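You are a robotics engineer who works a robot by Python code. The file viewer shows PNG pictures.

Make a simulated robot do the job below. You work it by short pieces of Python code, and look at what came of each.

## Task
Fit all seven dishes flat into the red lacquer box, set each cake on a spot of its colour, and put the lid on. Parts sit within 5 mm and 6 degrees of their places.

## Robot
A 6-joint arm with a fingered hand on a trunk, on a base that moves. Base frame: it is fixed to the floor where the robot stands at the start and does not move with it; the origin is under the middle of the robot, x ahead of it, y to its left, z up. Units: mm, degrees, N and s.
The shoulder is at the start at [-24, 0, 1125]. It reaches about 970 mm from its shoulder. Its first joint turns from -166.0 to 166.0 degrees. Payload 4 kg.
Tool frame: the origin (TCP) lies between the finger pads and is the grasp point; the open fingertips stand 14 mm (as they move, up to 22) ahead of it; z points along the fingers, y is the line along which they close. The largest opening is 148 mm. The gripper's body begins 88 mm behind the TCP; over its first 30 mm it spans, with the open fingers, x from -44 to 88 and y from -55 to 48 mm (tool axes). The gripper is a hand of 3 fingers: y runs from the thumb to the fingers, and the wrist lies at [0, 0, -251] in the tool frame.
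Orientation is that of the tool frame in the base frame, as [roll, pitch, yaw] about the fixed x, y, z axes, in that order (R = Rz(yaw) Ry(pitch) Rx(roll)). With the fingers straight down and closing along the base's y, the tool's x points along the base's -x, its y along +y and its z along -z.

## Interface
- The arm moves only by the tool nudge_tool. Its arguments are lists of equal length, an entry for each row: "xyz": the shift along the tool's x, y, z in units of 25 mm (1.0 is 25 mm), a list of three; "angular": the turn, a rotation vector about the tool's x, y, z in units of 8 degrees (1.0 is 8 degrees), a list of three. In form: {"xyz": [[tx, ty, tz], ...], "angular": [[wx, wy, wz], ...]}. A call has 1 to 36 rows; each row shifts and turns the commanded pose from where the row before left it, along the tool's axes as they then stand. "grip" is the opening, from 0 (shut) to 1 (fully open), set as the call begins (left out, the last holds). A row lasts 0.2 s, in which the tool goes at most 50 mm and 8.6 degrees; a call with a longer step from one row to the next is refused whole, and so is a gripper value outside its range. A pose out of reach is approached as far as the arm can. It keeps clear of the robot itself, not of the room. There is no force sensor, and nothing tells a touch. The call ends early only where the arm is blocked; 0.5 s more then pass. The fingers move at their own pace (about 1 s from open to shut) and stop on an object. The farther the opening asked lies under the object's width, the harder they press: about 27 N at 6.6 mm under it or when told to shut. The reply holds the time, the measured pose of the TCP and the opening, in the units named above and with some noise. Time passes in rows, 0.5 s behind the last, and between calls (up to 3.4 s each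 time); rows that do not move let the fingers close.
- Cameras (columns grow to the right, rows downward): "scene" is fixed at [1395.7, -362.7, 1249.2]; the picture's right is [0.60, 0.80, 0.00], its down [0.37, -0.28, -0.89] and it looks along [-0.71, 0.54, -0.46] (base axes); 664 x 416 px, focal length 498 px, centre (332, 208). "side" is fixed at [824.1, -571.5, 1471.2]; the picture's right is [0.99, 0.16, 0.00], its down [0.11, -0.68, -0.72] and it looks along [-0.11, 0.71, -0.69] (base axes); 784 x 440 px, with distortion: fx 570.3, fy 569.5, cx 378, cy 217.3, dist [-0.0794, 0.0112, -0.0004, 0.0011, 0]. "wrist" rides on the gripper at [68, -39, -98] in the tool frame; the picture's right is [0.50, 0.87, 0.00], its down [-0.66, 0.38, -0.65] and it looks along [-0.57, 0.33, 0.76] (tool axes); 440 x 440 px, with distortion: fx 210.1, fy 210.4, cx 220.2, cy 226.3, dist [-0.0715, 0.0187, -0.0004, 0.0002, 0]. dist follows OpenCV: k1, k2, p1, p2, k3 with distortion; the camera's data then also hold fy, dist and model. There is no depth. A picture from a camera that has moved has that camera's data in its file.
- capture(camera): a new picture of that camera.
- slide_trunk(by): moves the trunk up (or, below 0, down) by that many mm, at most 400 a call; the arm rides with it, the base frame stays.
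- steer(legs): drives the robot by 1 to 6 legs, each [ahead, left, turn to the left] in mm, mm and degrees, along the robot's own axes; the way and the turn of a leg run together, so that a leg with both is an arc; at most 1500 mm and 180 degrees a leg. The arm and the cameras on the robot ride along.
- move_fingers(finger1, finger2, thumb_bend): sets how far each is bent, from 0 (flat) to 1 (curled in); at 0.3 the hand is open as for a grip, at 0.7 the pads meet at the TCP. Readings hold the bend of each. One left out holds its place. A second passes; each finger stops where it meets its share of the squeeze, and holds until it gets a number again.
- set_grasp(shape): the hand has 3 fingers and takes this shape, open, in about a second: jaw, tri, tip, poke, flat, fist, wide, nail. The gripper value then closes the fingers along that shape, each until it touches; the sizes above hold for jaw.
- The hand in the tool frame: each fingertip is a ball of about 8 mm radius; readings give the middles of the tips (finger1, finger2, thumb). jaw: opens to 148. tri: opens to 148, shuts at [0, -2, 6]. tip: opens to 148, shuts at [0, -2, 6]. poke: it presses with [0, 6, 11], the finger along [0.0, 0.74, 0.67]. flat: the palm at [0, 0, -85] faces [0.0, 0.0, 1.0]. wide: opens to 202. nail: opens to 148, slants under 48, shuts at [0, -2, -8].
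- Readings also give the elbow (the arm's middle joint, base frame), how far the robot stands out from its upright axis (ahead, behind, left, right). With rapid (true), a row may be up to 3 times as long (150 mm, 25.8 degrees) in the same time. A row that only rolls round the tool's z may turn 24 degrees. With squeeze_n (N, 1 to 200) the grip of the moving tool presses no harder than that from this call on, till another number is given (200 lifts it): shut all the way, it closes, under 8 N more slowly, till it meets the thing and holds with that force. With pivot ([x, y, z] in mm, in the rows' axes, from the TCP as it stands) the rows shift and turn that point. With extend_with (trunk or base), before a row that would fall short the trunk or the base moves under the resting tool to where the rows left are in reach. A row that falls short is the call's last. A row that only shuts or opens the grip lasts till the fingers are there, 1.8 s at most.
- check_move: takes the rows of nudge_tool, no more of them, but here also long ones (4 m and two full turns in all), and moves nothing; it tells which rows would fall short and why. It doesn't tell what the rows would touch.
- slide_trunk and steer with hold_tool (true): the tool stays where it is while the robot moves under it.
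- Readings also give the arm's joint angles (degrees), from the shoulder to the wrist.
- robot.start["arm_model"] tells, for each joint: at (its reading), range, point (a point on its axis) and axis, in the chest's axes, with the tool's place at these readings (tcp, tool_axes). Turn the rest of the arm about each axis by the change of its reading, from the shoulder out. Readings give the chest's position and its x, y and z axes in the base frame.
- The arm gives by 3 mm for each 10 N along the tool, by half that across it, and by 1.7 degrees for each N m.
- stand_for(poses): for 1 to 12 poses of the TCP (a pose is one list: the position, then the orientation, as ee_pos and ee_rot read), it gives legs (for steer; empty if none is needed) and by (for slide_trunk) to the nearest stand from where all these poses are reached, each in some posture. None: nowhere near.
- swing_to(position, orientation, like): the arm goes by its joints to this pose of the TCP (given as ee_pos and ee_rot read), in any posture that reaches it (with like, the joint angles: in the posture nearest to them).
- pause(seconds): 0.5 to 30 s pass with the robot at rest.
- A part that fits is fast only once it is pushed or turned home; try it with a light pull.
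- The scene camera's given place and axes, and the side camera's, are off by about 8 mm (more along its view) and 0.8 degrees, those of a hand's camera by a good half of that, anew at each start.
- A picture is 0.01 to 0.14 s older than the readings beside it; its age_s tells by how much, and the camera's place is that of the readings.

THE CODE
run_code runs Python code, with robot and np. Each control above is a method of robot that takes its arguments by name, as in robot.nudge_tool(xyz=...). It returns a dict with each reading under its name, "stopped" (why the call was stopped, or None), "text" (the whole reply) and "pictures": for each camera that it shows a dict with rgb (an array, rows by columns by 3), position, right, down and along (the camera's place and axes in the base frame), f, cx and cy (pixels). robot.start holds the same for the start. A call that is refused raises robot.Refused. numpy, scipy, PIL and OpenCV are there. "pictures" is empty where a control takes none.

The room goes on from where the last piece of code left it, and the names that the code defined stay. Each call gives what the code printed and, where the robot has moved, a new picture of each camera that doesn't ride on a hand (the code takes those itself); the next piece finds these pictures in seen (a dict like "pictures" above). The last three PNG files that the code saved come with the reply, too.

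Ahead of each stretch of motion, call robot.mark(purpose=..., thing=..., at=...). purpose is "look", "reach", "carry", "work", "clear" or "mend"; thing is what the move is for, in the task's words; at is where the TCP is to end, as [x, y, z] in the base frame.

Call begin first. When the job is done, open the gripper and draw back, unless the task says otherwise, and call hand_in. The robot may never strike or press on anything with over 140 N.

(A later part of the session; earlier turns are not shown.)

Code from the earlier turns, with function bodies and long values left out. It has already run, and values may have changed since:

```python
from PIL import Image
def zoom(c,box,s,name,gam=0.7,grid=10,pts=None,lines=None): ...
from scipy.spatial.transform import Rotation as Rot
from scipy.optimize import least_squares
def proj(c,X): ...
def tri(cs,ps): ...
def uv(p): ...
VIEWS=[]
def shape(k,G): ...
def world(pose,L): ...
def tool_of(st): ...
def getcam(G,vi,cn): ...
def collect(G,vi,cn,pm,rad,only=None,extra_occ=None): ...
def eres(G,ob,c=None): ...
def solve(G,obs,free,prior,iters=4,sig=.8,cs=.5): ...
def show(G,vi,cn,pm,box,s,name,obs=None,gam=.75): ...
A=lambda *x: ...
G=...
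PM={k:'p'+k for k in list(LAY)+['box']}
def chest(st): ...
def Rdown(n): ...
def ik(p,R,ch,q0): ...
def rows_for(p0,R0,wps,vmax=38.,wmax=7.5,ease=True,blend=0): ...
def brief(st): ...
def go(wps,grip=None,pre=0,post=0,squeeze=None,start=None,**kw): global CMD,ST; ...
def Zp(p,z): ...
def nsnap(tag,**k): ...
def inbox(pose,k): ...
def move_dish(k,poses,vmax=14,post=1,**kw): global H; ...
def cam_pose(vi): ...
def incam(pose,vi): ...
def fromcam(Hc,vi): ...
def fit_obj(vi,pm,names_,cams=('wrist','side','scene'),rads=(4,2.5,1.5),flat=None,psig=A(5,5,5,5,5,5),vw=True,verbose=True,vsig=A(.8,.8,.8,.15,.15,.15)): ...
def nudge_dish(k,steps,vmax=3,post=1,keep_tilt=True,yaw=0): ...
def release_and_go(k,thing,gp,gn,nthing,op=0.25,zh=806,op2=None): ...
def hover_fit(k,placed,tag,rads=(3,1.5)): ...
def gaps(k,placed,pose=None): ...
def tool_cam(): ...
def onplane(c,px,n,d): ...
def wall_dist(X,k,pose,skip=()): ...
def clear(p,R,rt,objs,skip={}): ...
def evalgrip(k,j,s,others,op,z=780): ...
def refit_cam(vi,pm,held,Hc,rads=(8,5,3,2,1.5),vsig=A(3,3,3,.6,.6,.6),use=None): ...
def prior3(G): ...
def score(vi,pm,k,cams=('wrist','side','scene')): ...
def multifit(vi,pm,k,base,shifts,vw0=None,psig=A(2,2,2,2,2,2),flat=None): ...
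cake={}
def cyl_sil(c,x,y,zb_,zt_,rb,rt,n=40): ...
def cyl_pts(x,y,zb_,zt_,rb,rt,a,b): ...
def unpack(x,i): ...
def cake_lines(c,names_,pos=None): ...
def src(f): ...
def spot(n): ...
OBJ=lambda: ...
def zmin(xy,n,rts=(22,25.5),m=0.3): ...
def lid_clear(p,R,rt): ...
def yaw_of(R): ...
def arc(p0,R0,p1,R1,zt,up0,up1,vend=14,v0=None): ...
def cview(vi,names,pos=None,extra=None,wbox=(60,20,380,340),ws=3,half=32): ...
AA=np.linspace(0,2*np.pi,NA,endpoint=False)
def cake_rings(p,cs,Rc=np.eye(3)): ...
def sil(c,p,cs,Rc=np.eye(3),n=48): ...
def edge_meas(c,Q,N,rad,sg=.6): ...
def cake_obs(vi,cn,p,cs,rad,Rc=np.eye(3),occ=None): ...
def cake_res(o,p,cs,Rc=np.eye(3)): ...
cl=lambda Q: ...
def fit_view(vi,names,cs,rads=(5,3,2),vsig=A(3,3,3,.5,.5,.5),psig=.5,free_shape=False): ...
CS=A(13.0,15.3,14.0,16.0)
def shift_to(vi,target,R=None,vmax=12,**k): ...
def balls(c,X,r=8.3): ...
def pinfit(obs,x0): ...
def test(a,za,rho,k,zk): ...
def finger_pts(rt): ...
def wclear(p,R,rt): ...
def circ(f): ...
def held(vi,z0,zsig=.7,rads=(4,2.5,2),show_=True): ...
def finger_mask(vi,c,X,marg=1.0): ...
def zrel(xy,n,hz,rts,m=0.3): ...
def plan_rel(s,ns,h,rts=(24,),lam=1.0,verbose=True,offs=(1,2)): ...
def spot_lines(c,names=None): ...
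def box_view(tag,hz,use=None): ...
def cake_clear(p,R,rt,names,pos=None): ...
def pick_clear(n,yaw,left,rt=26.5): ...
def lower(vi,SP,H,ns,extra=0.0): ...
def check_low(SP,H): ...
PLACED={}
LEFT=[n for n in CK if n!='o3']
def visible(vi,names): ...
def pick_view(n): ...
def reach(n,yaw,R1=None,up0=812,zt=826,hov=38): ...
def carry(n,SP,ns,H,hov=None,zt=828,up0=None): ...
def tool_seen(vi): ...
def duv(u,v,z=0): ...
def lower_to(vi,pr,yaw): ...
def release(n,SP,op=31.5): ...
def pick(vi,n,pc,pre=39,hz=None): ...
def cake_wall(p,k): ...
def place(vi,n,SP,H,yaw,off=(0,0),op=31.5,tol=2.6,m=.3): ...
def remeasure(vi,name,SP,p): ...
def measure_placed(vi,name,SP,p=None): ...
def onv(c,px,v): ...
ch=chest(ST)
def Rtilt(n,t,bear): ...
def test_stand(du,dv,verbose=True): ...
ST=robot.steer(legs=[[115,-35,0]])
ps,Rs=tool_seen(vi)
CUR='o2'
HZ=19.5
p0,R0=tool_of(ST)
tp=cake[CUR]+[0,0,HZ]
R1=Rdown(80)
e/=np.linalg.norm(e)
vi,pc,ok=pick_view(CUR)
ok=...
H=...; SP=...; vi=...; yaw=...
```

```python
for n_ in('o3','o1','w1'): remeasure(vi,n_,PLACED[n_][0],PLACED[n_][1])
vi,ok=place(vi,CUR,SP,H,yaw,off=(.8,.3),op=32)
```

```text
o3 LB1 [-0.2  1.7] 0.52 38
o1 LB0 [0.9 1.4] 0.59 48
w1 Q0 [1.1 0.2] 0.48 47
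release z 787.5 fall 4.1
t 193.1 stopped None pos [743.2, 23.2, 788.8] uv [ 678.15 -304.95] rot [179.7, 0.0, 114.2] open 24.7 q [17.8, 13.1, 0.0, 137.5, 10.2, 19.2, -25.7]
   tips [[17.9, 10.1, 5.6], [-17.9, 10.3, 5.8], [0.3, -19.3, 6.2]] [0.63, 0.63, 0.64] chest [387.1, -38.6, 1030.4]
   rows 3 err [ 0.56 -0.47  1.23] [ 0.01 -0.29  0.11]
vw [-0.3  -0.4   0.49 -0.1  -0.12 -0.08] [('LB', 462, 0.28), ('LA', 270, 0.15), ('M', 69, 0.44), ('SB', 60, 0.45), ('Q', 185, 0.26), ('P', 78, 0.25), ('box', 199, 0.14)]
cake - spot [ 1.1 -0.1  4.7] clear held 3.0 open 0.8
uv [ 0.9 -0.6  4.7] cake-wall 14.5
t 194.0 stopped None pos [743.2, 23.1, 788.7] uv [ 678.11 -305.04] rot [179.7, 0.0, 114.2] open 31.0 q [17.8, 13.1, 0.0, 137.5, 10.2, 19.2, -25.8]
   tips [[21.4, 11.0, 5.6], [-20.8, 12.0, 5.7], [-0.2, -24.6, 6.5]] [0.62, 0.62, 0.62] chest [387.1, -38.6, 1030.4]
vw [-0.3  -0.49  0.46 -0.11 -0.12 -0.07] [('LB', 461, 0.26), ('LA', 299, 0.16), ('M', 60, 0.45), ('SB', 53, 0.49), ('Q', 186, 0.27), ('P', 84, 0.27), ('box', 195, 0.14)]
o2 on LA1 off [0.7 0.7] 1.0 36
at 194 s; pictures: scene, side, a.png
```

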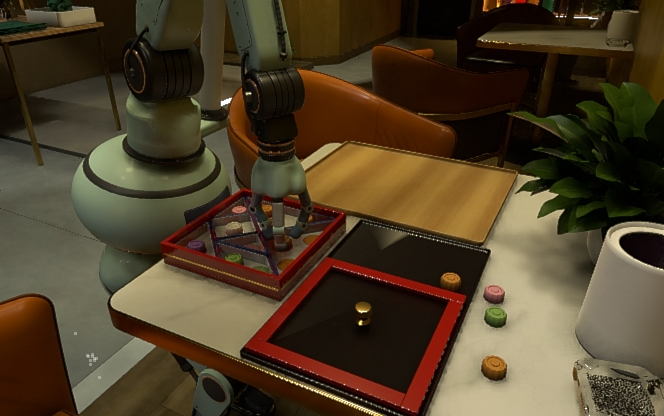

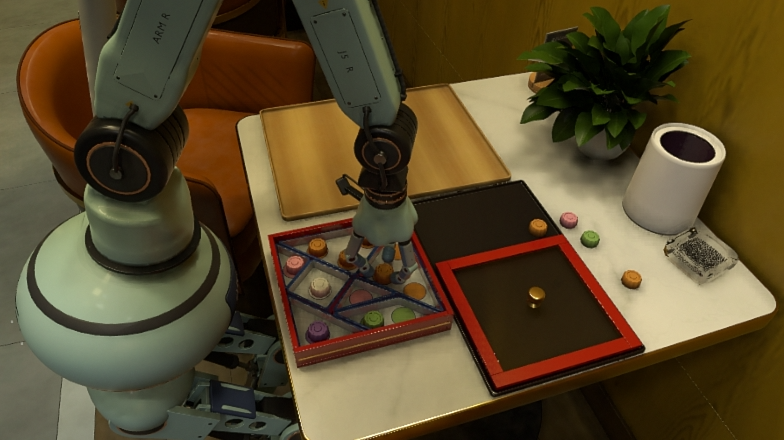

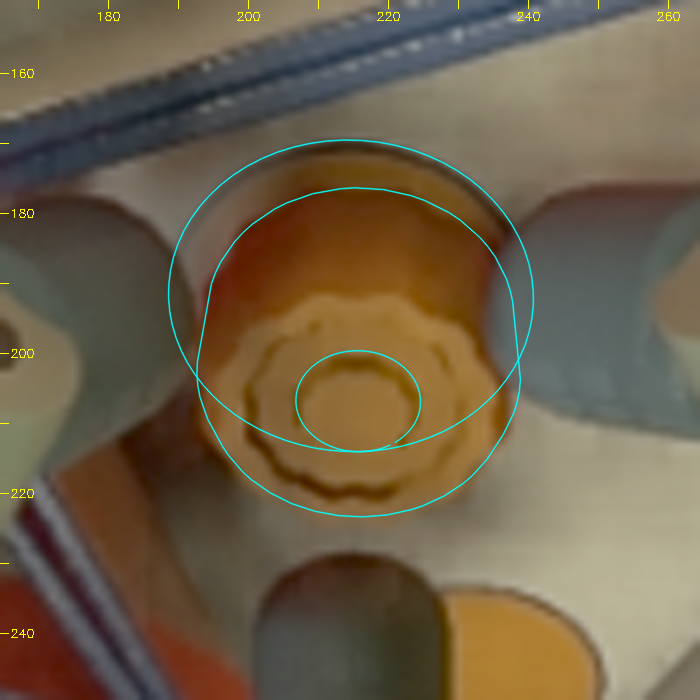

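```python
CUR='o5'; print(round(float(pick_clear(CUR,30,LEFT,27)),1))
vi,pc,ok=reach(CUR,30,up0=812,zt=829,hov=39)
if ok: H,ok=pick(vi,CUR,pc,pre=38)
if ok:
    SP='LA0'; vi,H,yaw=carry(CUR,SP,[-2,0,2],H,zt=830)
```

```text
3.9
t 196.6 stopped None pos [996.0, 176.4, 795.1] uv [ 972.53 -278.07] rot [180.0, -0.5, 145.7] open 31.6 q [6.9, 41.4, 0.0, 75.0, 2.0, 53.0, -38.1]
   tips [[21.4, 11.0, 5.6], [-20.8, 12.0, 5.7], [-0.2, -24.6, 6.5]] [0.62, 0.61, 0.62] chest [387.1, -38.6, 1030.4]
   rows 11 err [ 0.75  0.42 -0.94] [ 0.28  0.41 -0.3 ]
o5 used ['o5', 'p2'] vw [ 0.05  0.89  0.41  0.    0.01 -0.05] moved [-0.6  0.3] pts 38 res 0.5 in tool [ 2.5 -0.3 38. ]
t 197.7 stopped None pos [992.7, 176.0, 779.4] uv [ 969.39 -276.98] rot [179.9, -0.3, 145.7] open 36.9 q [6.8, 42.4, 0.0, 76.1, 2.0, 50.8, -38.0]
   tips [[22.9, 13.7, 6.1], [-22.8, 12.3, 5.8], [-0.2, -26.6, 6.7]] [0.6, 0.6, 0.6] chest [387.1, -38.6, 1030.4]
   rows 4 err [-0.67 -1.39  1.88] [-0.03 -0.22 -0.  ]
t 198.9 stopped None pos [992.7, 176.0, 779.3] uv [ 969.39 -276.98] rot [179.9, -0.3, 145.7] open 25.2 q [6.8, 42.4, 0.0, 76.1, 2.0, 50.8, -38.0]
   tips [[17.8, 9.6, 6.0], [-19.1, 11.2, 4.8], [0.2, -20.1, 5.9]] [0.63, 0.63, 0.64] chest [387.1, -38.6, 1030.4]
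tips centre [-1.1  0.7] 20.9 picture [-0.1  0.7 21.1] 28
hz 21.2 opening 25.2
LA0 yaw 0 offset uv [0. 0.] TCP z 794.7 fall 10.4
t 201.4 stopped None pos [757.8, 78.6, 807.0] uv [ 715.56 -261.55] rot [179.9, 0.2, 116.0] open 25.1 q [9.2, 11.9, 0.0, 132.6, 4.0, 24.7, -13.0]
   tips [[17.8, 9.6, 6.0], [-19.1, 11.2, 4.8], [0.2, -20.1, 5.9]] [0.63, 0.63, 0.64] chest [387.2, -38.6, 1030.4]
   rows 10 err [ 0.99 -0.8  -1.67] [-0.14 -0.18  0.  ]
vw [-0.61 -0.6   0.44 -0.07 -0.11 -0.21] [('LB', 403, 0.23), ('LA', 250, 0.14), ('M', 47, 0.38), ('SB', 62, 0.71), ('Q', 90, 0.22), ('P', 51, 0.13), ('box', 217, 0.15)]
seen-read [-0.  -0.8 -0.2] opening 25.1
tips centre [-1.1  0.7] 20.9 picture [-0.   0.9 21.1] 28
cake - spot [ 1.1 -1.6 22.6]
at 201 s; pictures: scene, side, b.png, c.png, a.png
```

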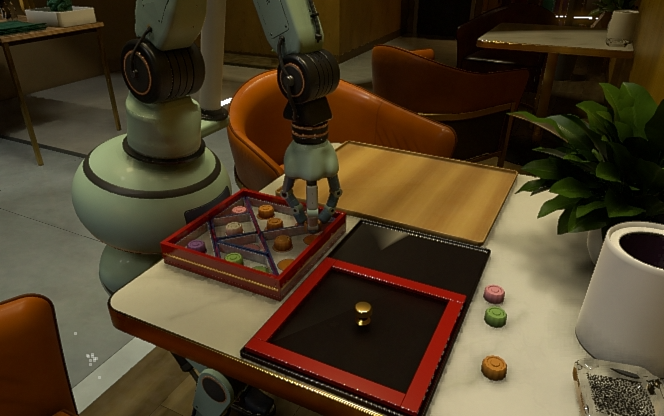

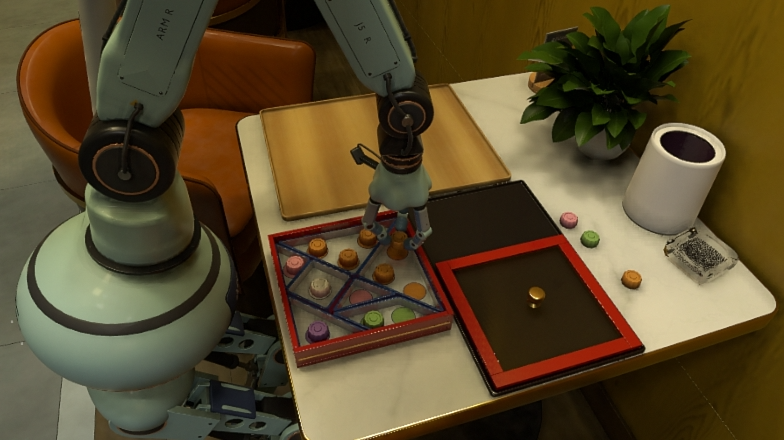

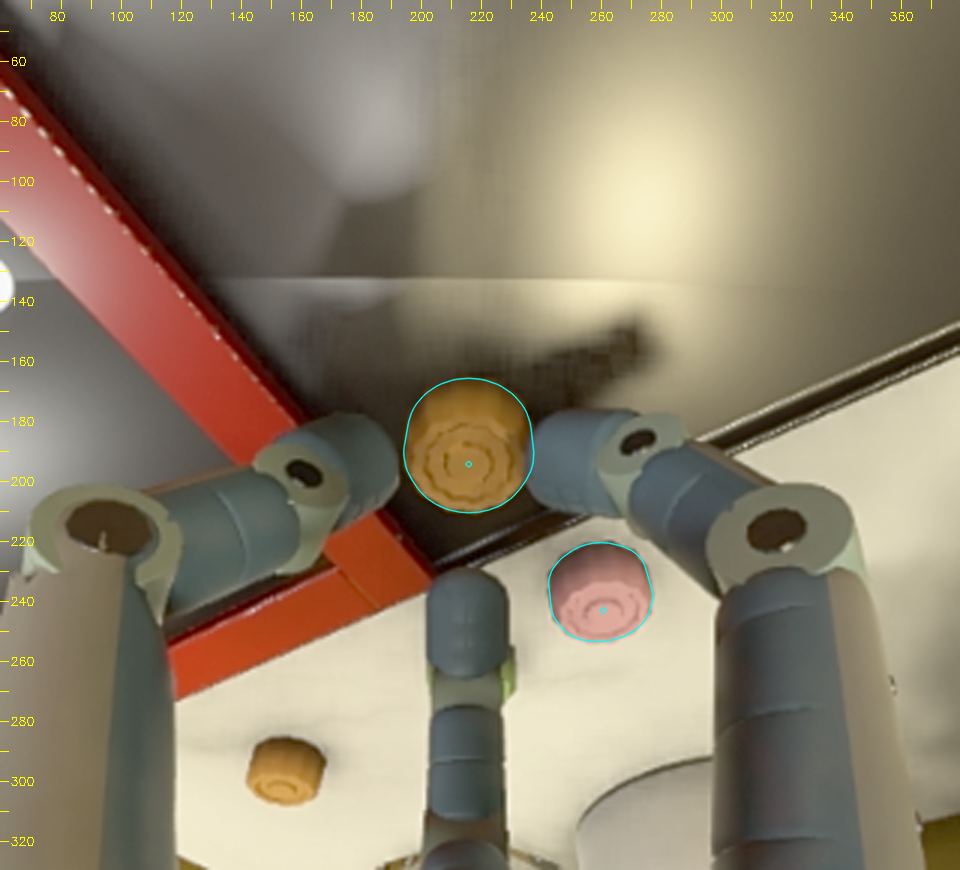

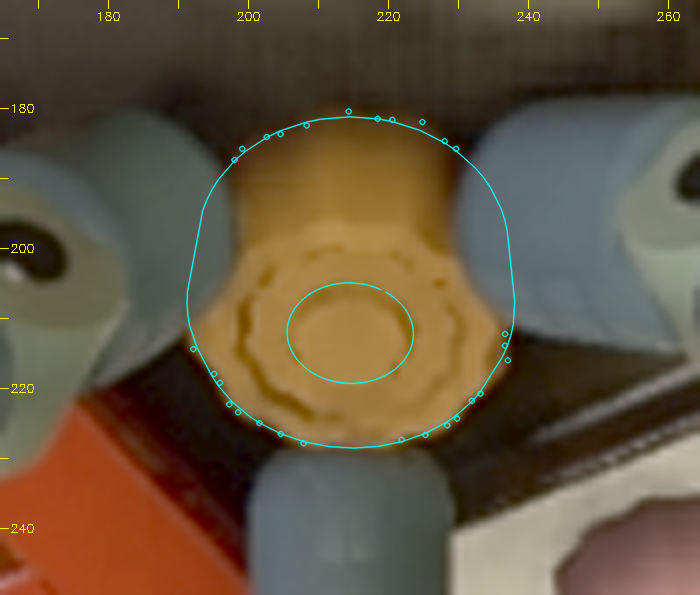

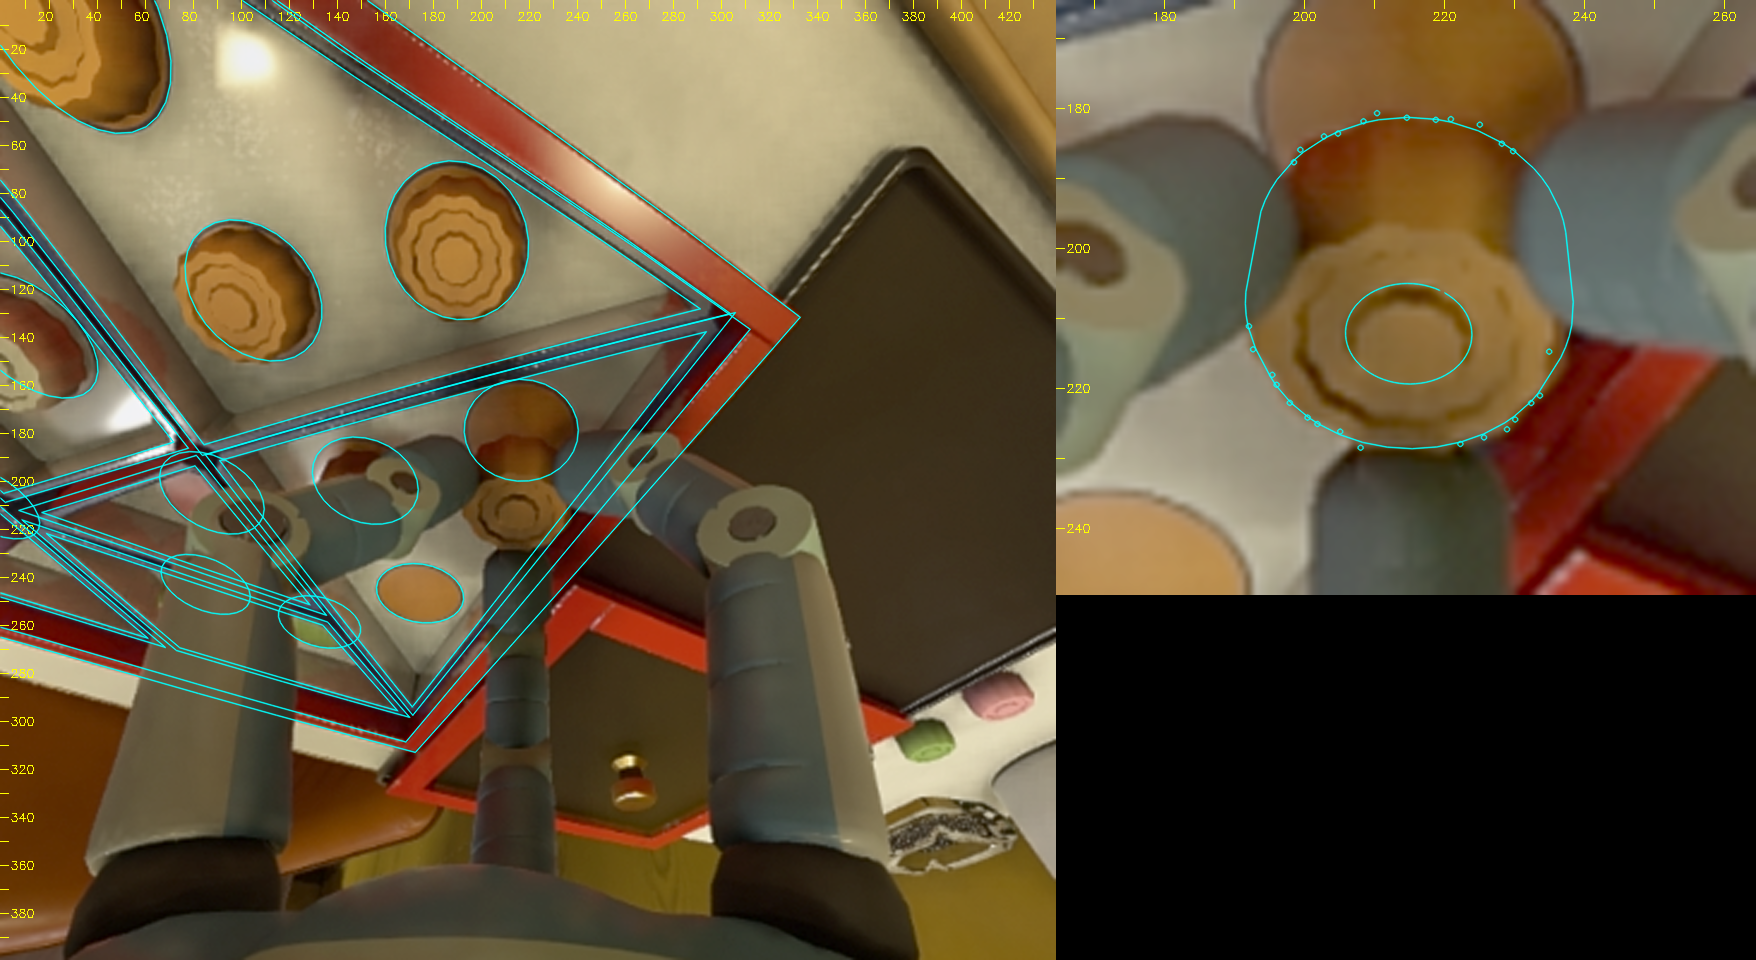

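```python
vi,ok=place(vi,CUR,SP,H,yaw,off=(-.8,0),op=32)
ch=chest(ST); sh=A(361,-205)
for n in LEFT:
    b=np.degrees(np.arctan2(*(np.array(uv(cake[n])[:2])-sh)[::-1]))
    print(n,round(b),[(t,[ (int(q[3]),round(float(e),1)) for q,e in [ik(cake[n]+[0,0,z],Rtilt(0,t,b),ch,A(10,55,0,40,0,70,-20)) for z in(19,50,80)]]) for t in((0,) if n!='o6' else (3,4,5,6,8))])
```

```text
release z 794.2 fall 10.0
t 202.5 stopped None pos [754.6, 79.3, 794.5] uv [ 712.99 -259.52] rot [179.9, 0.2, 116.0] open 25.1 q [8.7, 13.8, 0.0, 133.1, 4.1, 22.5, -12.8]
   tips [[17.8, 9.6, 6.0], [-19.1, 11.2, 4.8], [0.2, -20.1, 5.9]] [0.63, 0.63, 0.64] chest [387.1, -38.6, 1030.4]
   rows 3 err [-1.45 -0.49  0.12] [-0.15 -0.07 -0.02]
vw [ 0.51  0.54 -0.87 -0.02 -0.09 -0.06] [('LB', 415, 0.23), ('LA', 223, 0.15), ('M', 36, 0.33), ('SB', 67, 0.67), ('Q', 80, 0.27), ('P', 50, 0.17), ('box', 180, 0.23)]
cake - spot [-1.6  0.1  9.6] clear held 0.9 open -0.4
uv [-1.4  0.8  9.6] cake-wall 7.4
t 203.3 stopped None pos [754.8, 79.2, 794.9] uv [ 713.13 -259.7 ] rot [179.9, 0.2, 116.0] open 31.7 q [8.7, 13.7, 0.0, 133.1, 4.1, 22.5, -12.8]
   tips [[20.5, 11.8, 6.0], [-21.4, 11.9, 4.8], [-0.5, -22.4, 6.0]] [0.62, 0.61, 0.62] chest [387.1, -38.6, 1030.4]
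vw [ 0.45  0.5  -0.84 -0.03 -0.09 -0.06] [('LB', 413, 0.22), ('LA', 235, 0.14), ('M', 36, 0.34), ('SB', 62, 0.73), ('Q', 81, 0.26), ('P', 46, 0.15), ('box', 184, 0.24)]
o5 on LA0 off [-1.9 -0.4] 2.0 29
p2 -6 [(0, [(51, 0.0), (51, 0.0), (50, 0.0)])]
g2 -10 [(0, [(41, 0.0), (41, 0.0), (39, 0.0)])]
o6 -17 [(3, [(12, 2.2), (12, 2.4), (12, 3.5)]), (4, [(17, 0.0), (16, 0.0), (12, 0.7)]), (5, [(25, 0.0), (25, 0.0), (22, 0.0)]), (6, [(30, 0.0), (30, 0.0), (28, 0.0)]), (8, [(37, 0.0), (37, 0.0), (36, 0.0)])]
at 203 s; pictures: scene, side, a.png
```

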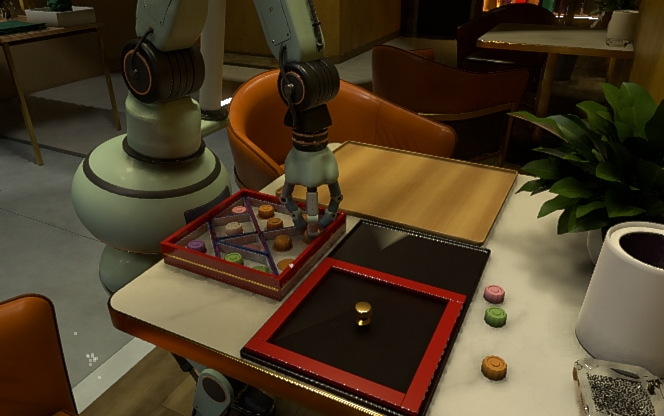

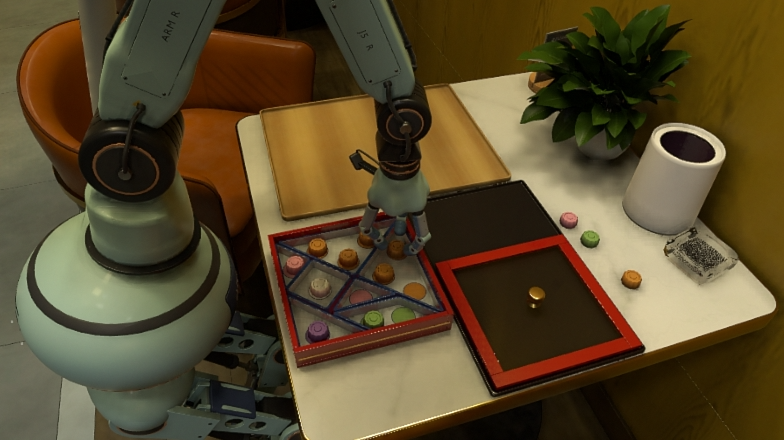

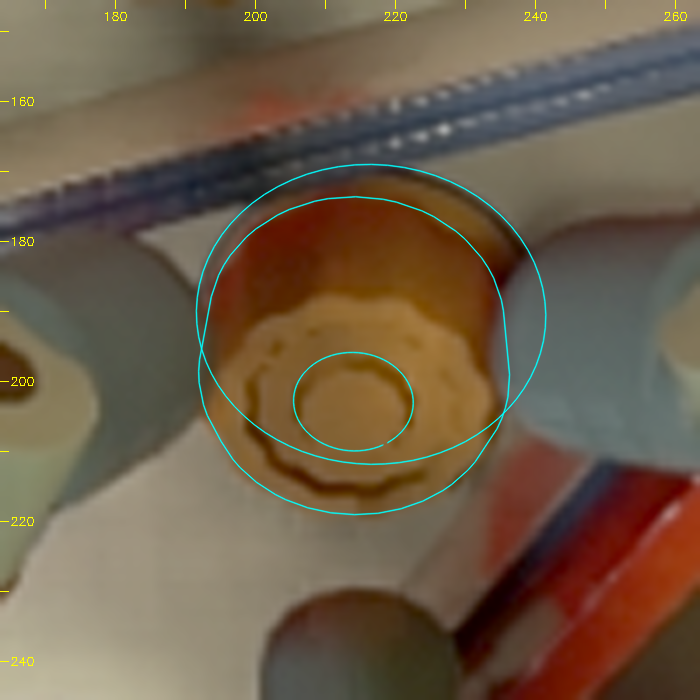

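```python
for n in LEFT: cake[n][2]=750.6
CUR='o6'; HZ=19.0; RT=Rtilt(0,5.2,-17)
p0,R0=tool_of(ST); w=arc(p0,R0,cake[CUR]+[0,0,39],RT,828,816,806)
xyz,ang=rows_for(p0,R0,w)[:2]; print(robot.check_move(xyz=xyz,angular=ang)['text'][:300])
vi,pc,ok=reach(CUR,0,R1=RT,up0=816,zt=828,hov=39); print(ok)
cview(vi,LEFT,wbox=(60,40,380,330))
```

```text
every row is in reach
fingertips at the last pose, as now bent (base frame): [[1149.0, 110.0, 783.0], [1167.0, 73.0, 785.0], [1127.0, 77.0, 781.0]]
t 206.6 stopped None pos [1145.9, 85.1, 788.3] uv [1067.23 -425.84] rot [175.1, 1.3, 116.0] open 32.1 q [17.3, 66.9, 0.0, 24.3, 3.5, 73.6, -18.2]
   tips [[19.9, 11.7, 6.1], [-19.7, 12.0, 4.8], [-0.3, -24.4, 5.9]] [0.62, 0.62, 0.61] chest [387.0, -38.6, 1030.4]
   rows 14 err [ 0.1  -0.48 -1.3 ] [0.16 0.16 0.06]
o6 used ['o6'] vw [-0.23 -0.34  0.39  0.02 -0.02 -0.  ] moved [0.  0.1] pts 43 res 0.25 in tool [ 0.2 -4.7 37.1]
True
at 207 s; pictures: scene, side, b.png, a.png
```

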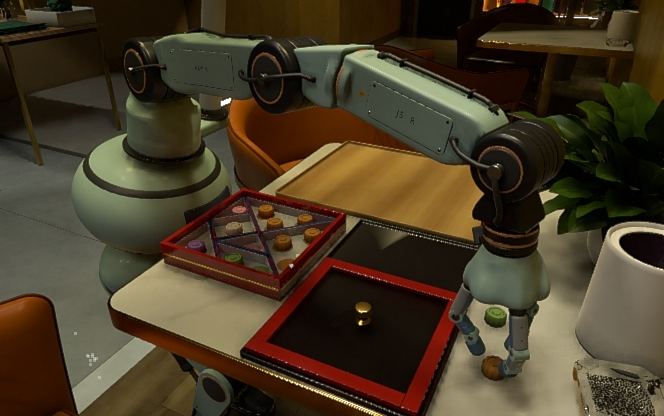

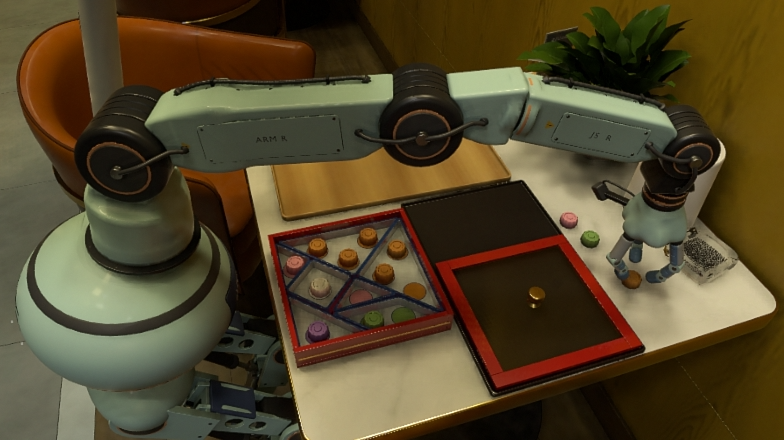

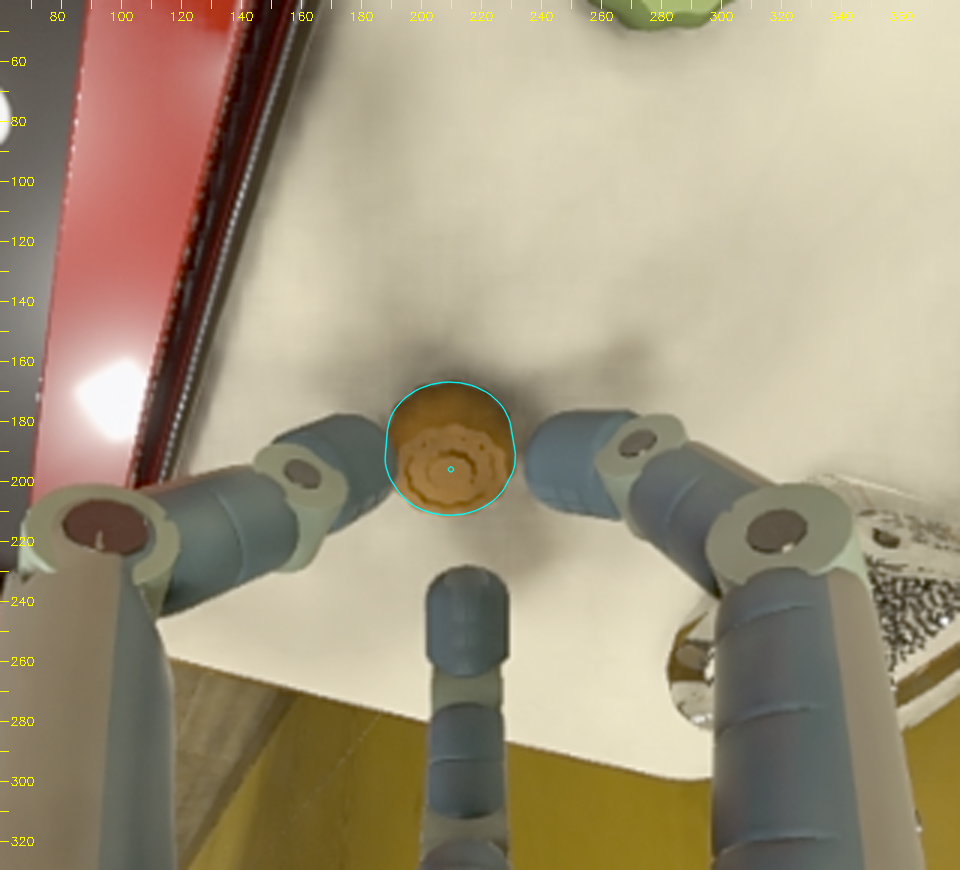

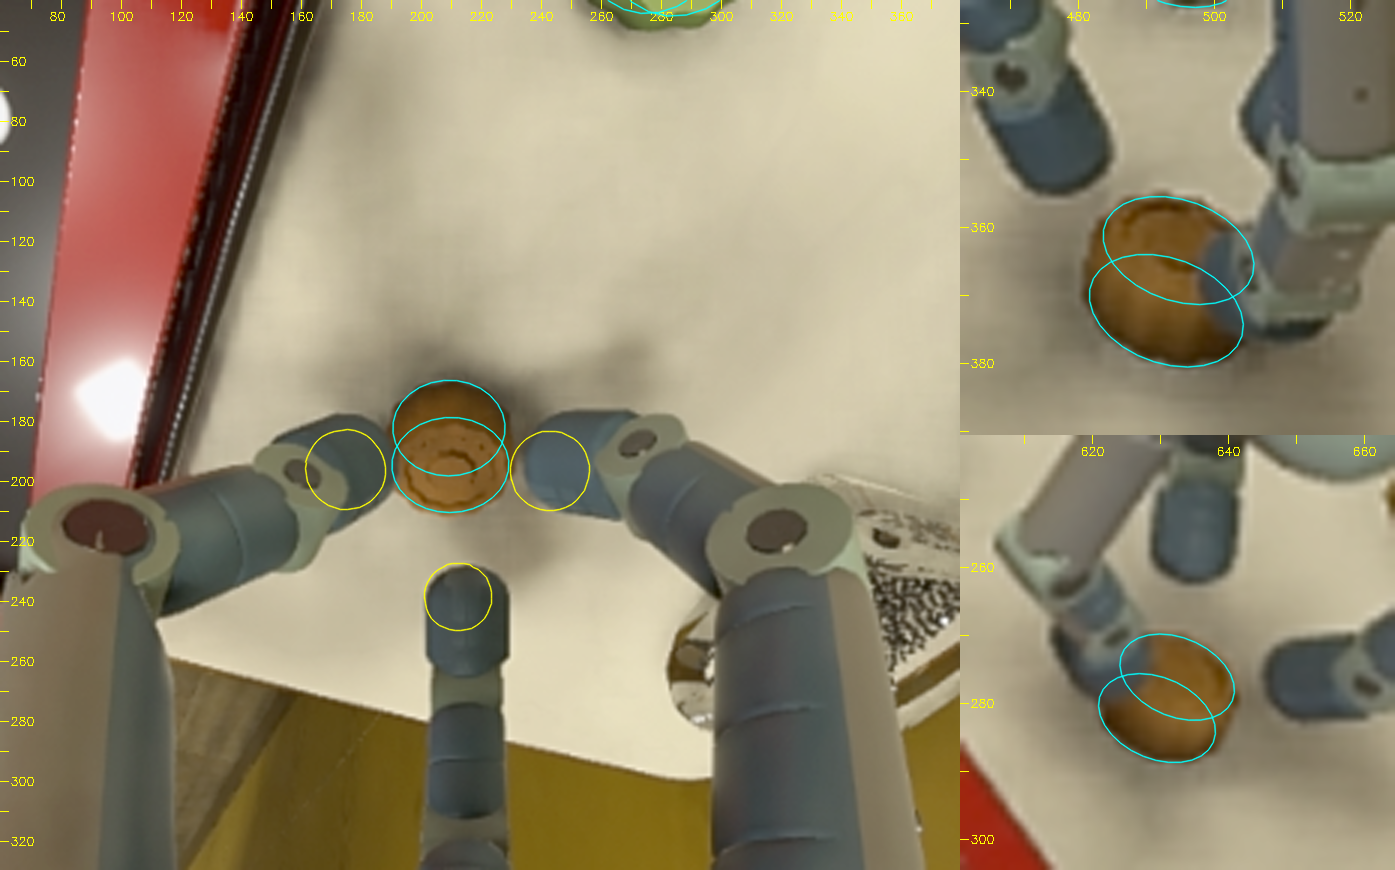

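```python
RCH=np.diag([1,-1,-1.]); Rdown0=Rdown
def held(vi,z0,zsig=.7,rads=(4,2.5,2),show_=True):
    ps,Rs=tool_seen(vi); c0,r0=circ(VIEWS[vi]['state']['fingertips']); up=RCH[:,2]; h0=np.r_[c0-up[:2]*(z0-5),z0]; h=h0.copy(); Rc=Rs@RCH
    for rad in rads:
        o=cake_obs(vi,'wrist',ps+Rs@h,CS,rad,Rc)
        h=least_squares(lambda x:np.r_[cake_res(o,ps+Rs@x,CS,Rc)/1.5,(x-h0)/A(1.5,1.5,zsig)],h,loss='soft_l1',f_scale=.7).x
    print('tips centre',np.round(h0[:2],1),round(r0,1),'picture',np.round(h,1),len(o['i']))
    c=getcam(G,vi,'wrist'); return h,zoom(c,(165,165,265,250),7,None,gam=.55,lines=[cl(sil(c,ps+Rs@h,CS,Rc)[0])]+[proj(c,ps+Rs@h+np.c_[5.8*np.cos(AA),5.8*np.sin(AA),16+0*AA]@Rc.T)],pts=list(o['m']))
ps,Rs=tool_seen(vi); RCH=Rs.T.copy()
H,ok=pick(vi,CUR,pc-np.r_[5*Rs[:2,2],0],pre=40)
if ok:
    Rdown=lambda n:Rot.from_rotvec(np.radians(5.2)*duv(np.sin(np.radians(-17)),-np.cos(np.radians(-17)))).as_matrix()@Rdown0(n)
    SP='LA2'; vi,H,yaw=carry(CUR,SP,[-3,0,3],H,zt=830,up0=806)
```

```text
t 207.6 stopped None pos [1144.4, 84.8, 771.6] uv [1065.75 -425.45] rot [175.2, 1.3, 116.0] open 38.8 q [17.4, 66.5, 0.0, 28.1, 3.6, 70.3, -18.5]
   tips [[24.4, 14.0, 6.5], [-24.3, 14.0, 6.2], [-0.2, -27.8, 5.9]] [0.59, 0.59, 0.59] chest [387.1, -38.7, 1030.4]
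   rows 4 err [0.43 1.32 0.91] [-0.04  0.09 -0.  ]
t 208.7 stopped None pos [1144.6, 84.9, 772.0] uv [1065.98 -425.45] rot [175.1, 1.3, 116.0] open 26.3 q [17.4, 66.4, 0.0, 28.1, 3.6, 70.2, -18.5]
   tips [[17.7, 10.6, 5.8], [-17.9, 9.6, 5.4], [0.0, -20.5, 5.4]] [0.63, 0.63, 0.62] chest [387.2, -38.6, 1030.4]
tips centre [ 0.6 -1.3] 20.5 picture [ 0.8 -1.4 20.7] 27
hz 20.8 opening 26.3
LA2 yaw 0 offset uv [0. 0.] TCP z 796.1 fall 12.2
t 211.7 stopped None pos [795.5, -1.7, 808.3] uv [ 714.25 -350.25] rot [175.0, 1.3, 116.0] open 26.5 q [23.3, 12.7, 0.0, 132.3, 14.2, 20.6, -36.3]
   tips [[17.7, 10.6, 5.8], [-17.9, 9.6, 5.4], [0.0, -20.5, 5.4]] [0.63, 0.63, 0.62] chest [387.5, -38.5, 1030.4]
   rows 13 err [-0.03 -1.58 -1.77] [0.21 0.07 0.07]
vw [-0.1  -0.77  0.13 -0.02 -0.21  0.01] [('LB', 31, 0.32), ('LA', 359, 0.2), ('M', 37, 0.43), ('SB', 148, 0.54), ('Q', 27, 0.15), ('P', 132, 0.37), ('box', 207, 0.19)]
seen-read [0.3 0.1 0.3] opening 26.5
tips centre [ 0.6 -1.3] 20.5 picture [ 0.9 -1.1 20.1] 25
cake - spot [ 0.3 -1.4 25. ]
at 212 s; pictures: scene, side, c.png, a.png
```

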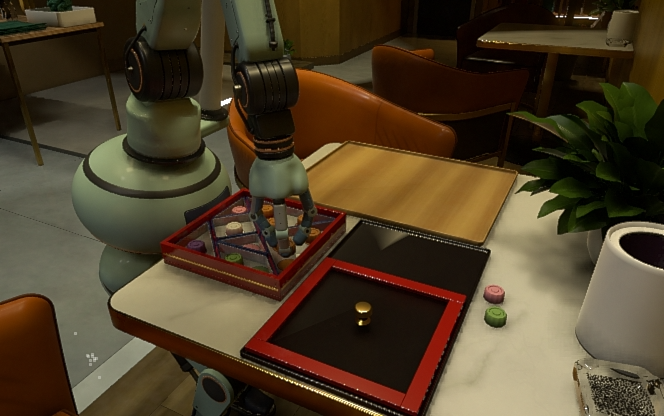

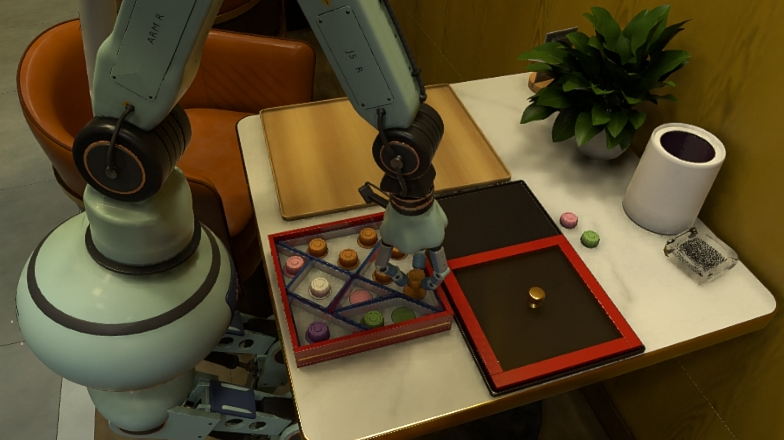

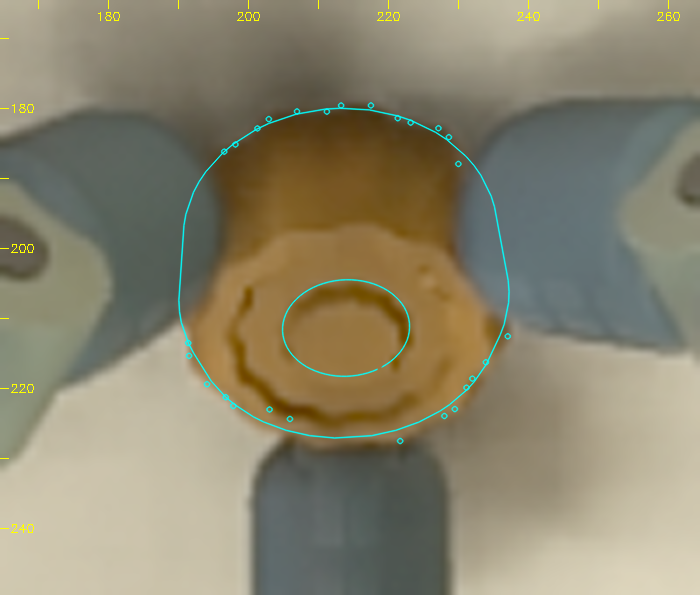

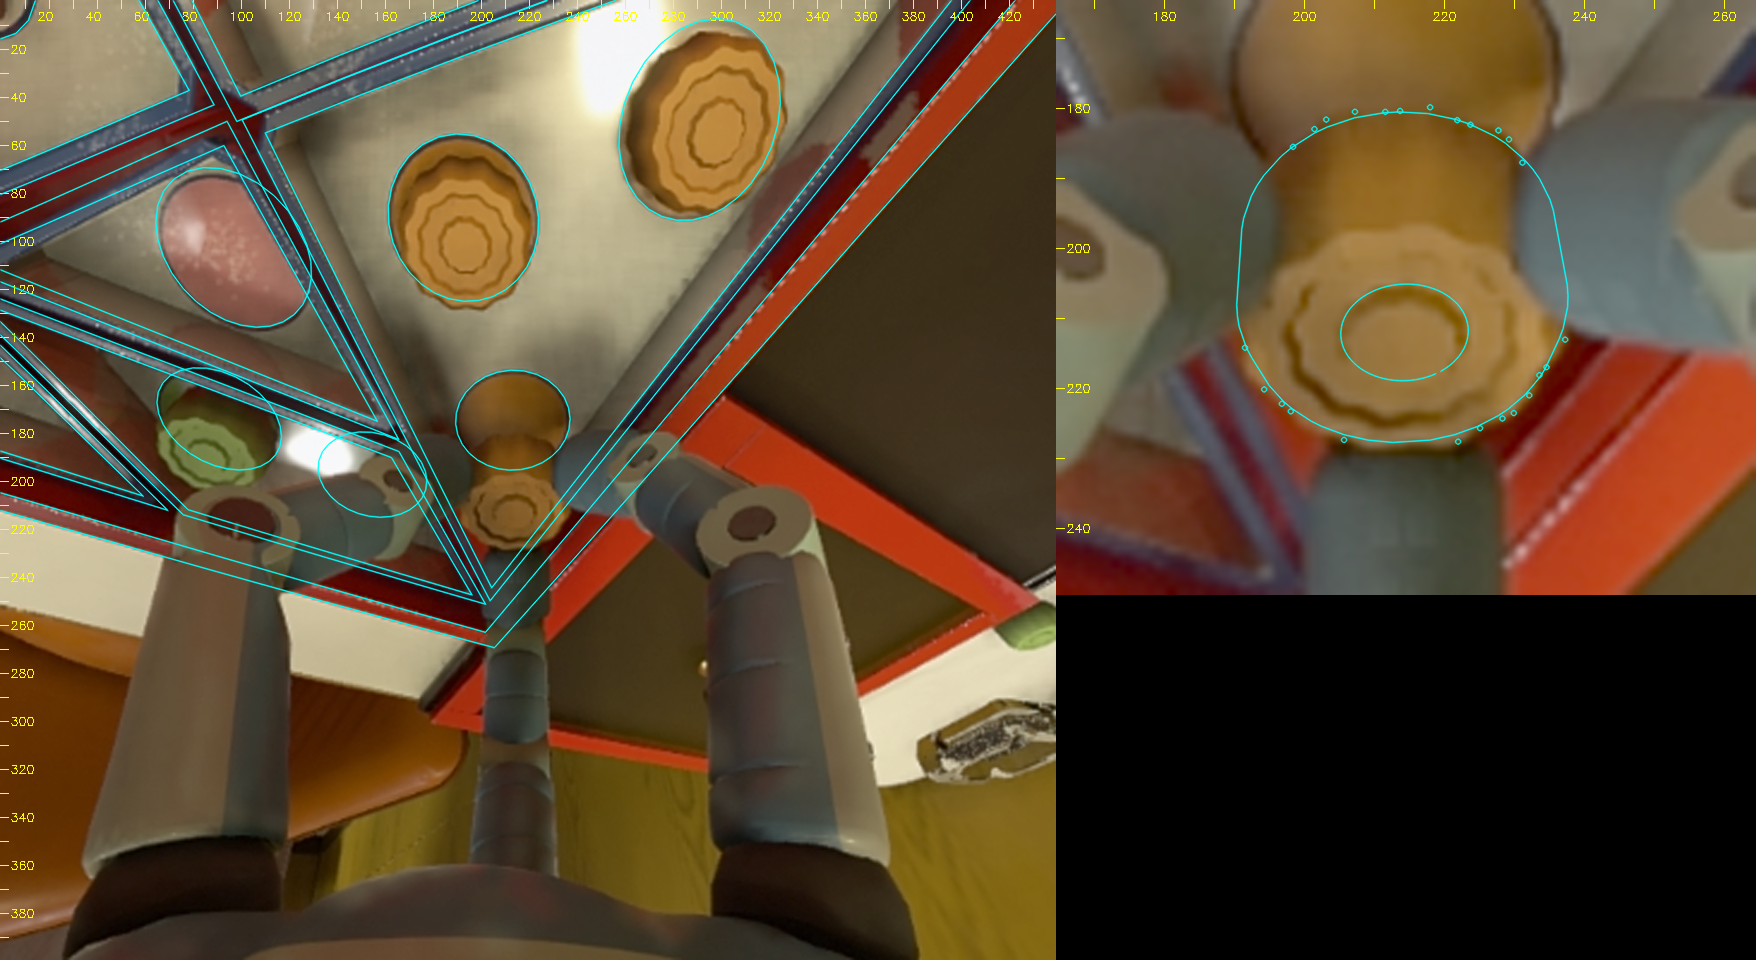

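```python
for n_ in('o2','o5','g1'): remeasure(vi,n_,PLACED[n_][0],PLACED[n_][1])
vi,ok=place(vi,CUR,SP,H,yaw,off=(0,.3),op=32.5)
Rdown=Rdown0; RCH=np.diag([1,-1,-1.])
tags=[(i,v['tag']) for i,v in enumerate(VIEWS) if i>50 and (' over ' in v['tag'] or 'low' in v['tag'])]
def joint(k,views,flat=False,rads=(2.5,1.5,1.5)):
    init=G[PM[k]].copy()
    for rad in rads:
        ob=sum([[o for o in collect(G,i,'wrist',PM,rad) if o['k']==k] for i in views],[])
        sd=solve(G,ob,[PM[k]],lambda G:(G[PM[k]]-init)/(A(5,5,.02,5,.02,.02) if flat else 5),3,cs=.5)
    print(k,np.round(G[PM[k]],2),'inbox',np.round(inbox(G[PM[k]],k),1),[round(float(np.median(np.abs(eres(G,o)))),2) for o in ob if len(o['m'])>60])
    return ob
views=[i for i,t in tags]; keep={k:G[PM[k]].copy() for k in PM}
for k in ['SB','SA','Q','P','M','LA','LB']:
    joint(k,views)
free={k:G[PM[k]].copy() for k in PM}
for k in PM: G[PM[k]]=keep[k].copy()
```

```text
o2 LA1 [1.1 0.2] 0.4 44
o5 LA0 [-1.7 -1.1] 0.58 46
g1 P1 [2.2 1. ] 0.45 31
release z 796.1 fall 12.6
t 212.6 stopped None pos [795.3, 1.3, 796.6] uv [ 715.38 -347.47] rot [175.1, 1.2, 116.0] open 26.5 q [22.7, 14.6, 0.0, 132.3, 15.2, 18.6, -36.8]
   tips [[17.7, 10.6, 5.8], [-17.9, 9.6, 5.4], [0.0, -20.5, 5.4]] [0.63, 0.63, 0.62] chest [387.2, -38.6, 1030.4]
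   rows 3 err [0.3  1.3  0.76] [0.05 0.2  0.1 ]
vw [-0.48 -0.32 -0.02 -0.17 -0.04 -0.11] [('LB', 37, 0.32), ('LA', 396, 0.23), ('M', 27, 0.46), ('SB', 148, 0.54), ('Q', 18, 0.1), ('P', 129, 0.41), ('box', 198, 0.21)]
cake - spot [ 0.2  1.1 12.6] clear held 1.9 open 0.3
uv [ 0.7  0.9 12.6] cake-wall 5.3
t 213.6 stopped None pos [795.4, 1.2, 796.9] uv [ 715.43 -347.6 ] rot [175.1, 1.3, 116.0] open 32.1 q [22.7, 14.6, 0.0, 132.4, 15.2, 18.6, -36.8]
   tips [[19.8, 11.9, 6.8], [-20.9, 11.3, 5.3], [-0.4, -23.6, 6.4]] [0.62, 0.61, 0.61] chest [387.1, -38.6, 1030.4]
vw [-0.37 -0.28 -0.03 -0.16 -0.07 -0.12] [('LB', 36, 0.35), ('LA', 396, 0.2), ('M', 25, 0.41), ('SB', 143, 0.58), ('Q', 18, 0.18), ('P', 132, 0.35), ('box', 200, 0.19)]
o6 on LA2 off [1.5 2.3] 2.7 38
SB [713.31 -27.46 760.77 -62.16  -0.8   -1.65] inbox [-1.8 -0.2 -0.2  2.  -0.8 -1.6] [0.39, 0.3, 0.26, 0.36, 0.41, 0.46, 0.32, 0.34, 0.29, 0.21, 0.37, 0.69, 0.73, 0.38, 0.46]
SA [595.78  12.59 760.97 -64.13   0.1   -0.1 ] inbox [-1.9 -1.2  0.  -0.   0.1 -0.1] [0.19, 0.15, 0.18, 0.36, 0.43, 0.4]
Q [647.82 -22.09 760.92 -64.46  -0.02  -0.  ] inbox [-3.  -1.8 -0.  -0.3 -0.  -0. ] [0.16, 0.17, 0.09, 0.12, 0.12, 0.28, 0.22, 0.26, 0.18, 0.14, 0.16, 0.16, 0.16, 0.24, 0.33]
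P [762.16 -62.26 760.98 -63.31  -0.01  -0.12] inbox [ 0.5  1.1  0.   0.8 -0.  -0.1] [0.18, 0.21, 0.17, 0.22, 0.16, 0.11, 0.14, 0.31, 0.31, 0.34]
M [ 663.81 -105.36  760.91  -64.13    0.03   -0.16] inbox [ 1.1 -0.9 -0.  -0.   0.  -0.2] [0.16, 0.11, 0.14, 0.15, 0.14, 0.14, 0.19, 0.24, 0.41, 0.38]
LA [758.24  30.86 760.81 -64.15   0.    -0.01] inbox [-2.4  1.2 -0.1 -0.   0.  -0. ] [0.13, 0.12, 0.34, 0.12, 0.16, 0.14, 0.11, 0.11, 0.22, 0.2, 0.16, 0.15, 0.17, 0.14, 0.1, 0.12, 0.16, 0.17, 0.14, 0.12]
LB [672.91  59.5  760.93 -64.3    0.04   0.04] inbox [-1.   1.4 -0.  -0.2  0.   0. ] [0.13, 0.12, 0.24, 0.2, 0.23, 0.25, 0.25, 0.22, 0.13, 0.18, 0.21, 0.2, 0.15, 0.15, 0.19, 0.23, 0.21, 0.21]
at 214 s; pictures: scene, side, a.png
```

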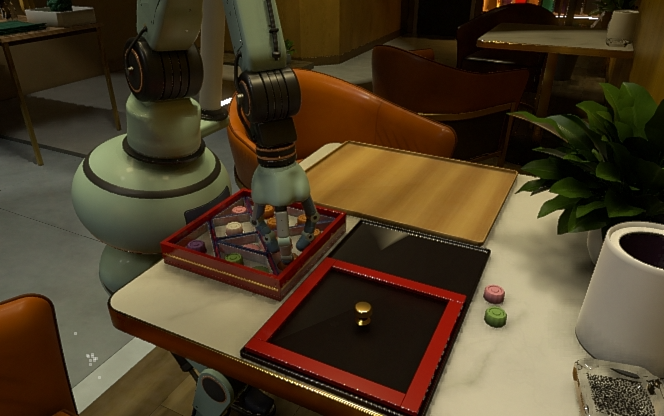

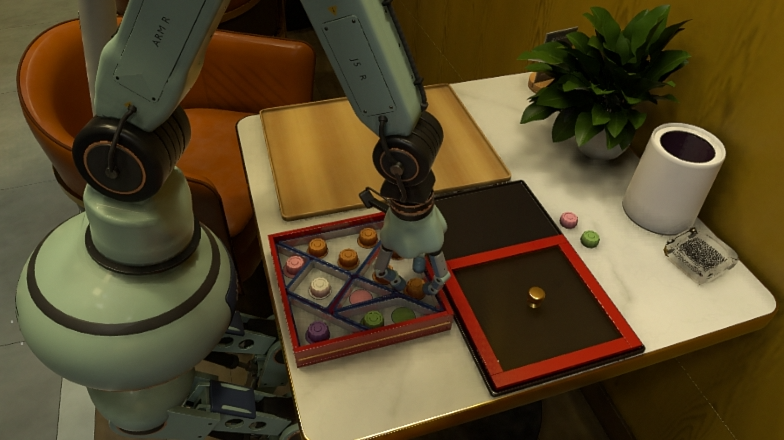

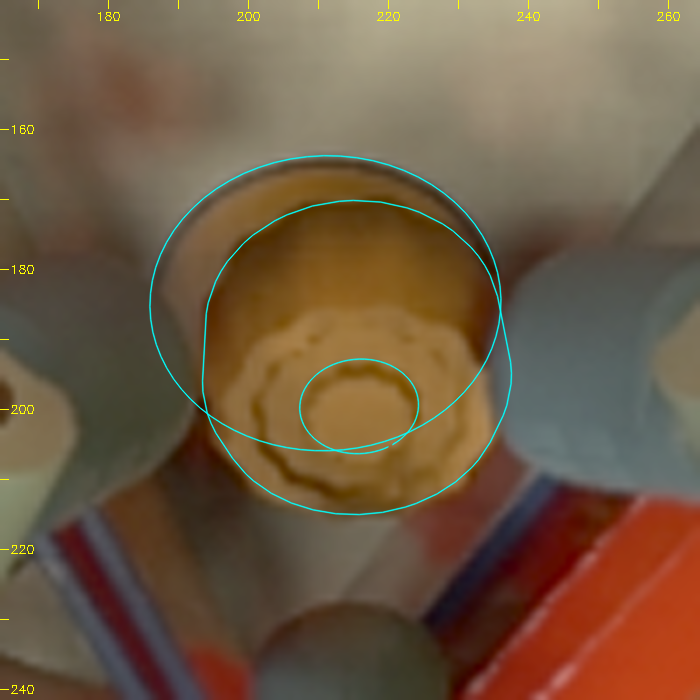

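```python
print(tags)
def sbview(i,pose,name=None,s=None):
    c=getcam(G,i,'wrist'); o,n,h,f=shape('SB',G); X=world(pose,np.c_[o,np.full(3,h)]); q=proj(c,X); q=np.vstack([q,proj(c,spot('SB0'))[None]])
    b=(int(max(q[:,0].min()-8,0)),int(max(q[:,1].min()-8,0)),int(min(q[:,0].max()+8,440)),int(min(q[:,1].max()+8,440))); s=min(900/(b[2]-b[0]),900/(b[3]-b[1]))
    old=G['pSB'].copy(); G['pSB']=pose; im=show(G,i,'wrist',{'SB':'pSB'},b,s,None); G['pSB']=old
    raw=zoom(c,b,s,None,gam=.6); return np.hstack([raw[:im.shape[0],:im.shape[1]],im[:raw.shape[0],:raw.shape[1]]])
T={t:i for i,t in tags}
for nm,t in zip('abc',['o3 over LB1','g1 over P1','o6 over LA2']): Image.fromarray(sbview(T[t],G['pSB'])).save(nm+'.png')
```

```text
[(53, 'o3 over LB1'), (54, 'low LB1'), (58, 'p1 over SA0'), (59, 'low SA0'), (63, 'g1 over P1'), (64, 'low P1'), (68, 'o1 over LB0'), (69, 'low LB0'), (73, 'w1 over Q0'), (74, 'low Q0'), (78, 'v1 over M0'), (79, 'low M0'), (83, 'o4 over LB2'), (84, 'low LB2'), (89, 'o2 over LA1'), (90, 'low LA1'), (94, 'o5 over LA0'), (95, 'low LA0'), (99, 'o6 over LA2'), (100, 'low LA2')]
at 214 s; pictures: a.png, b.png, c.png
```

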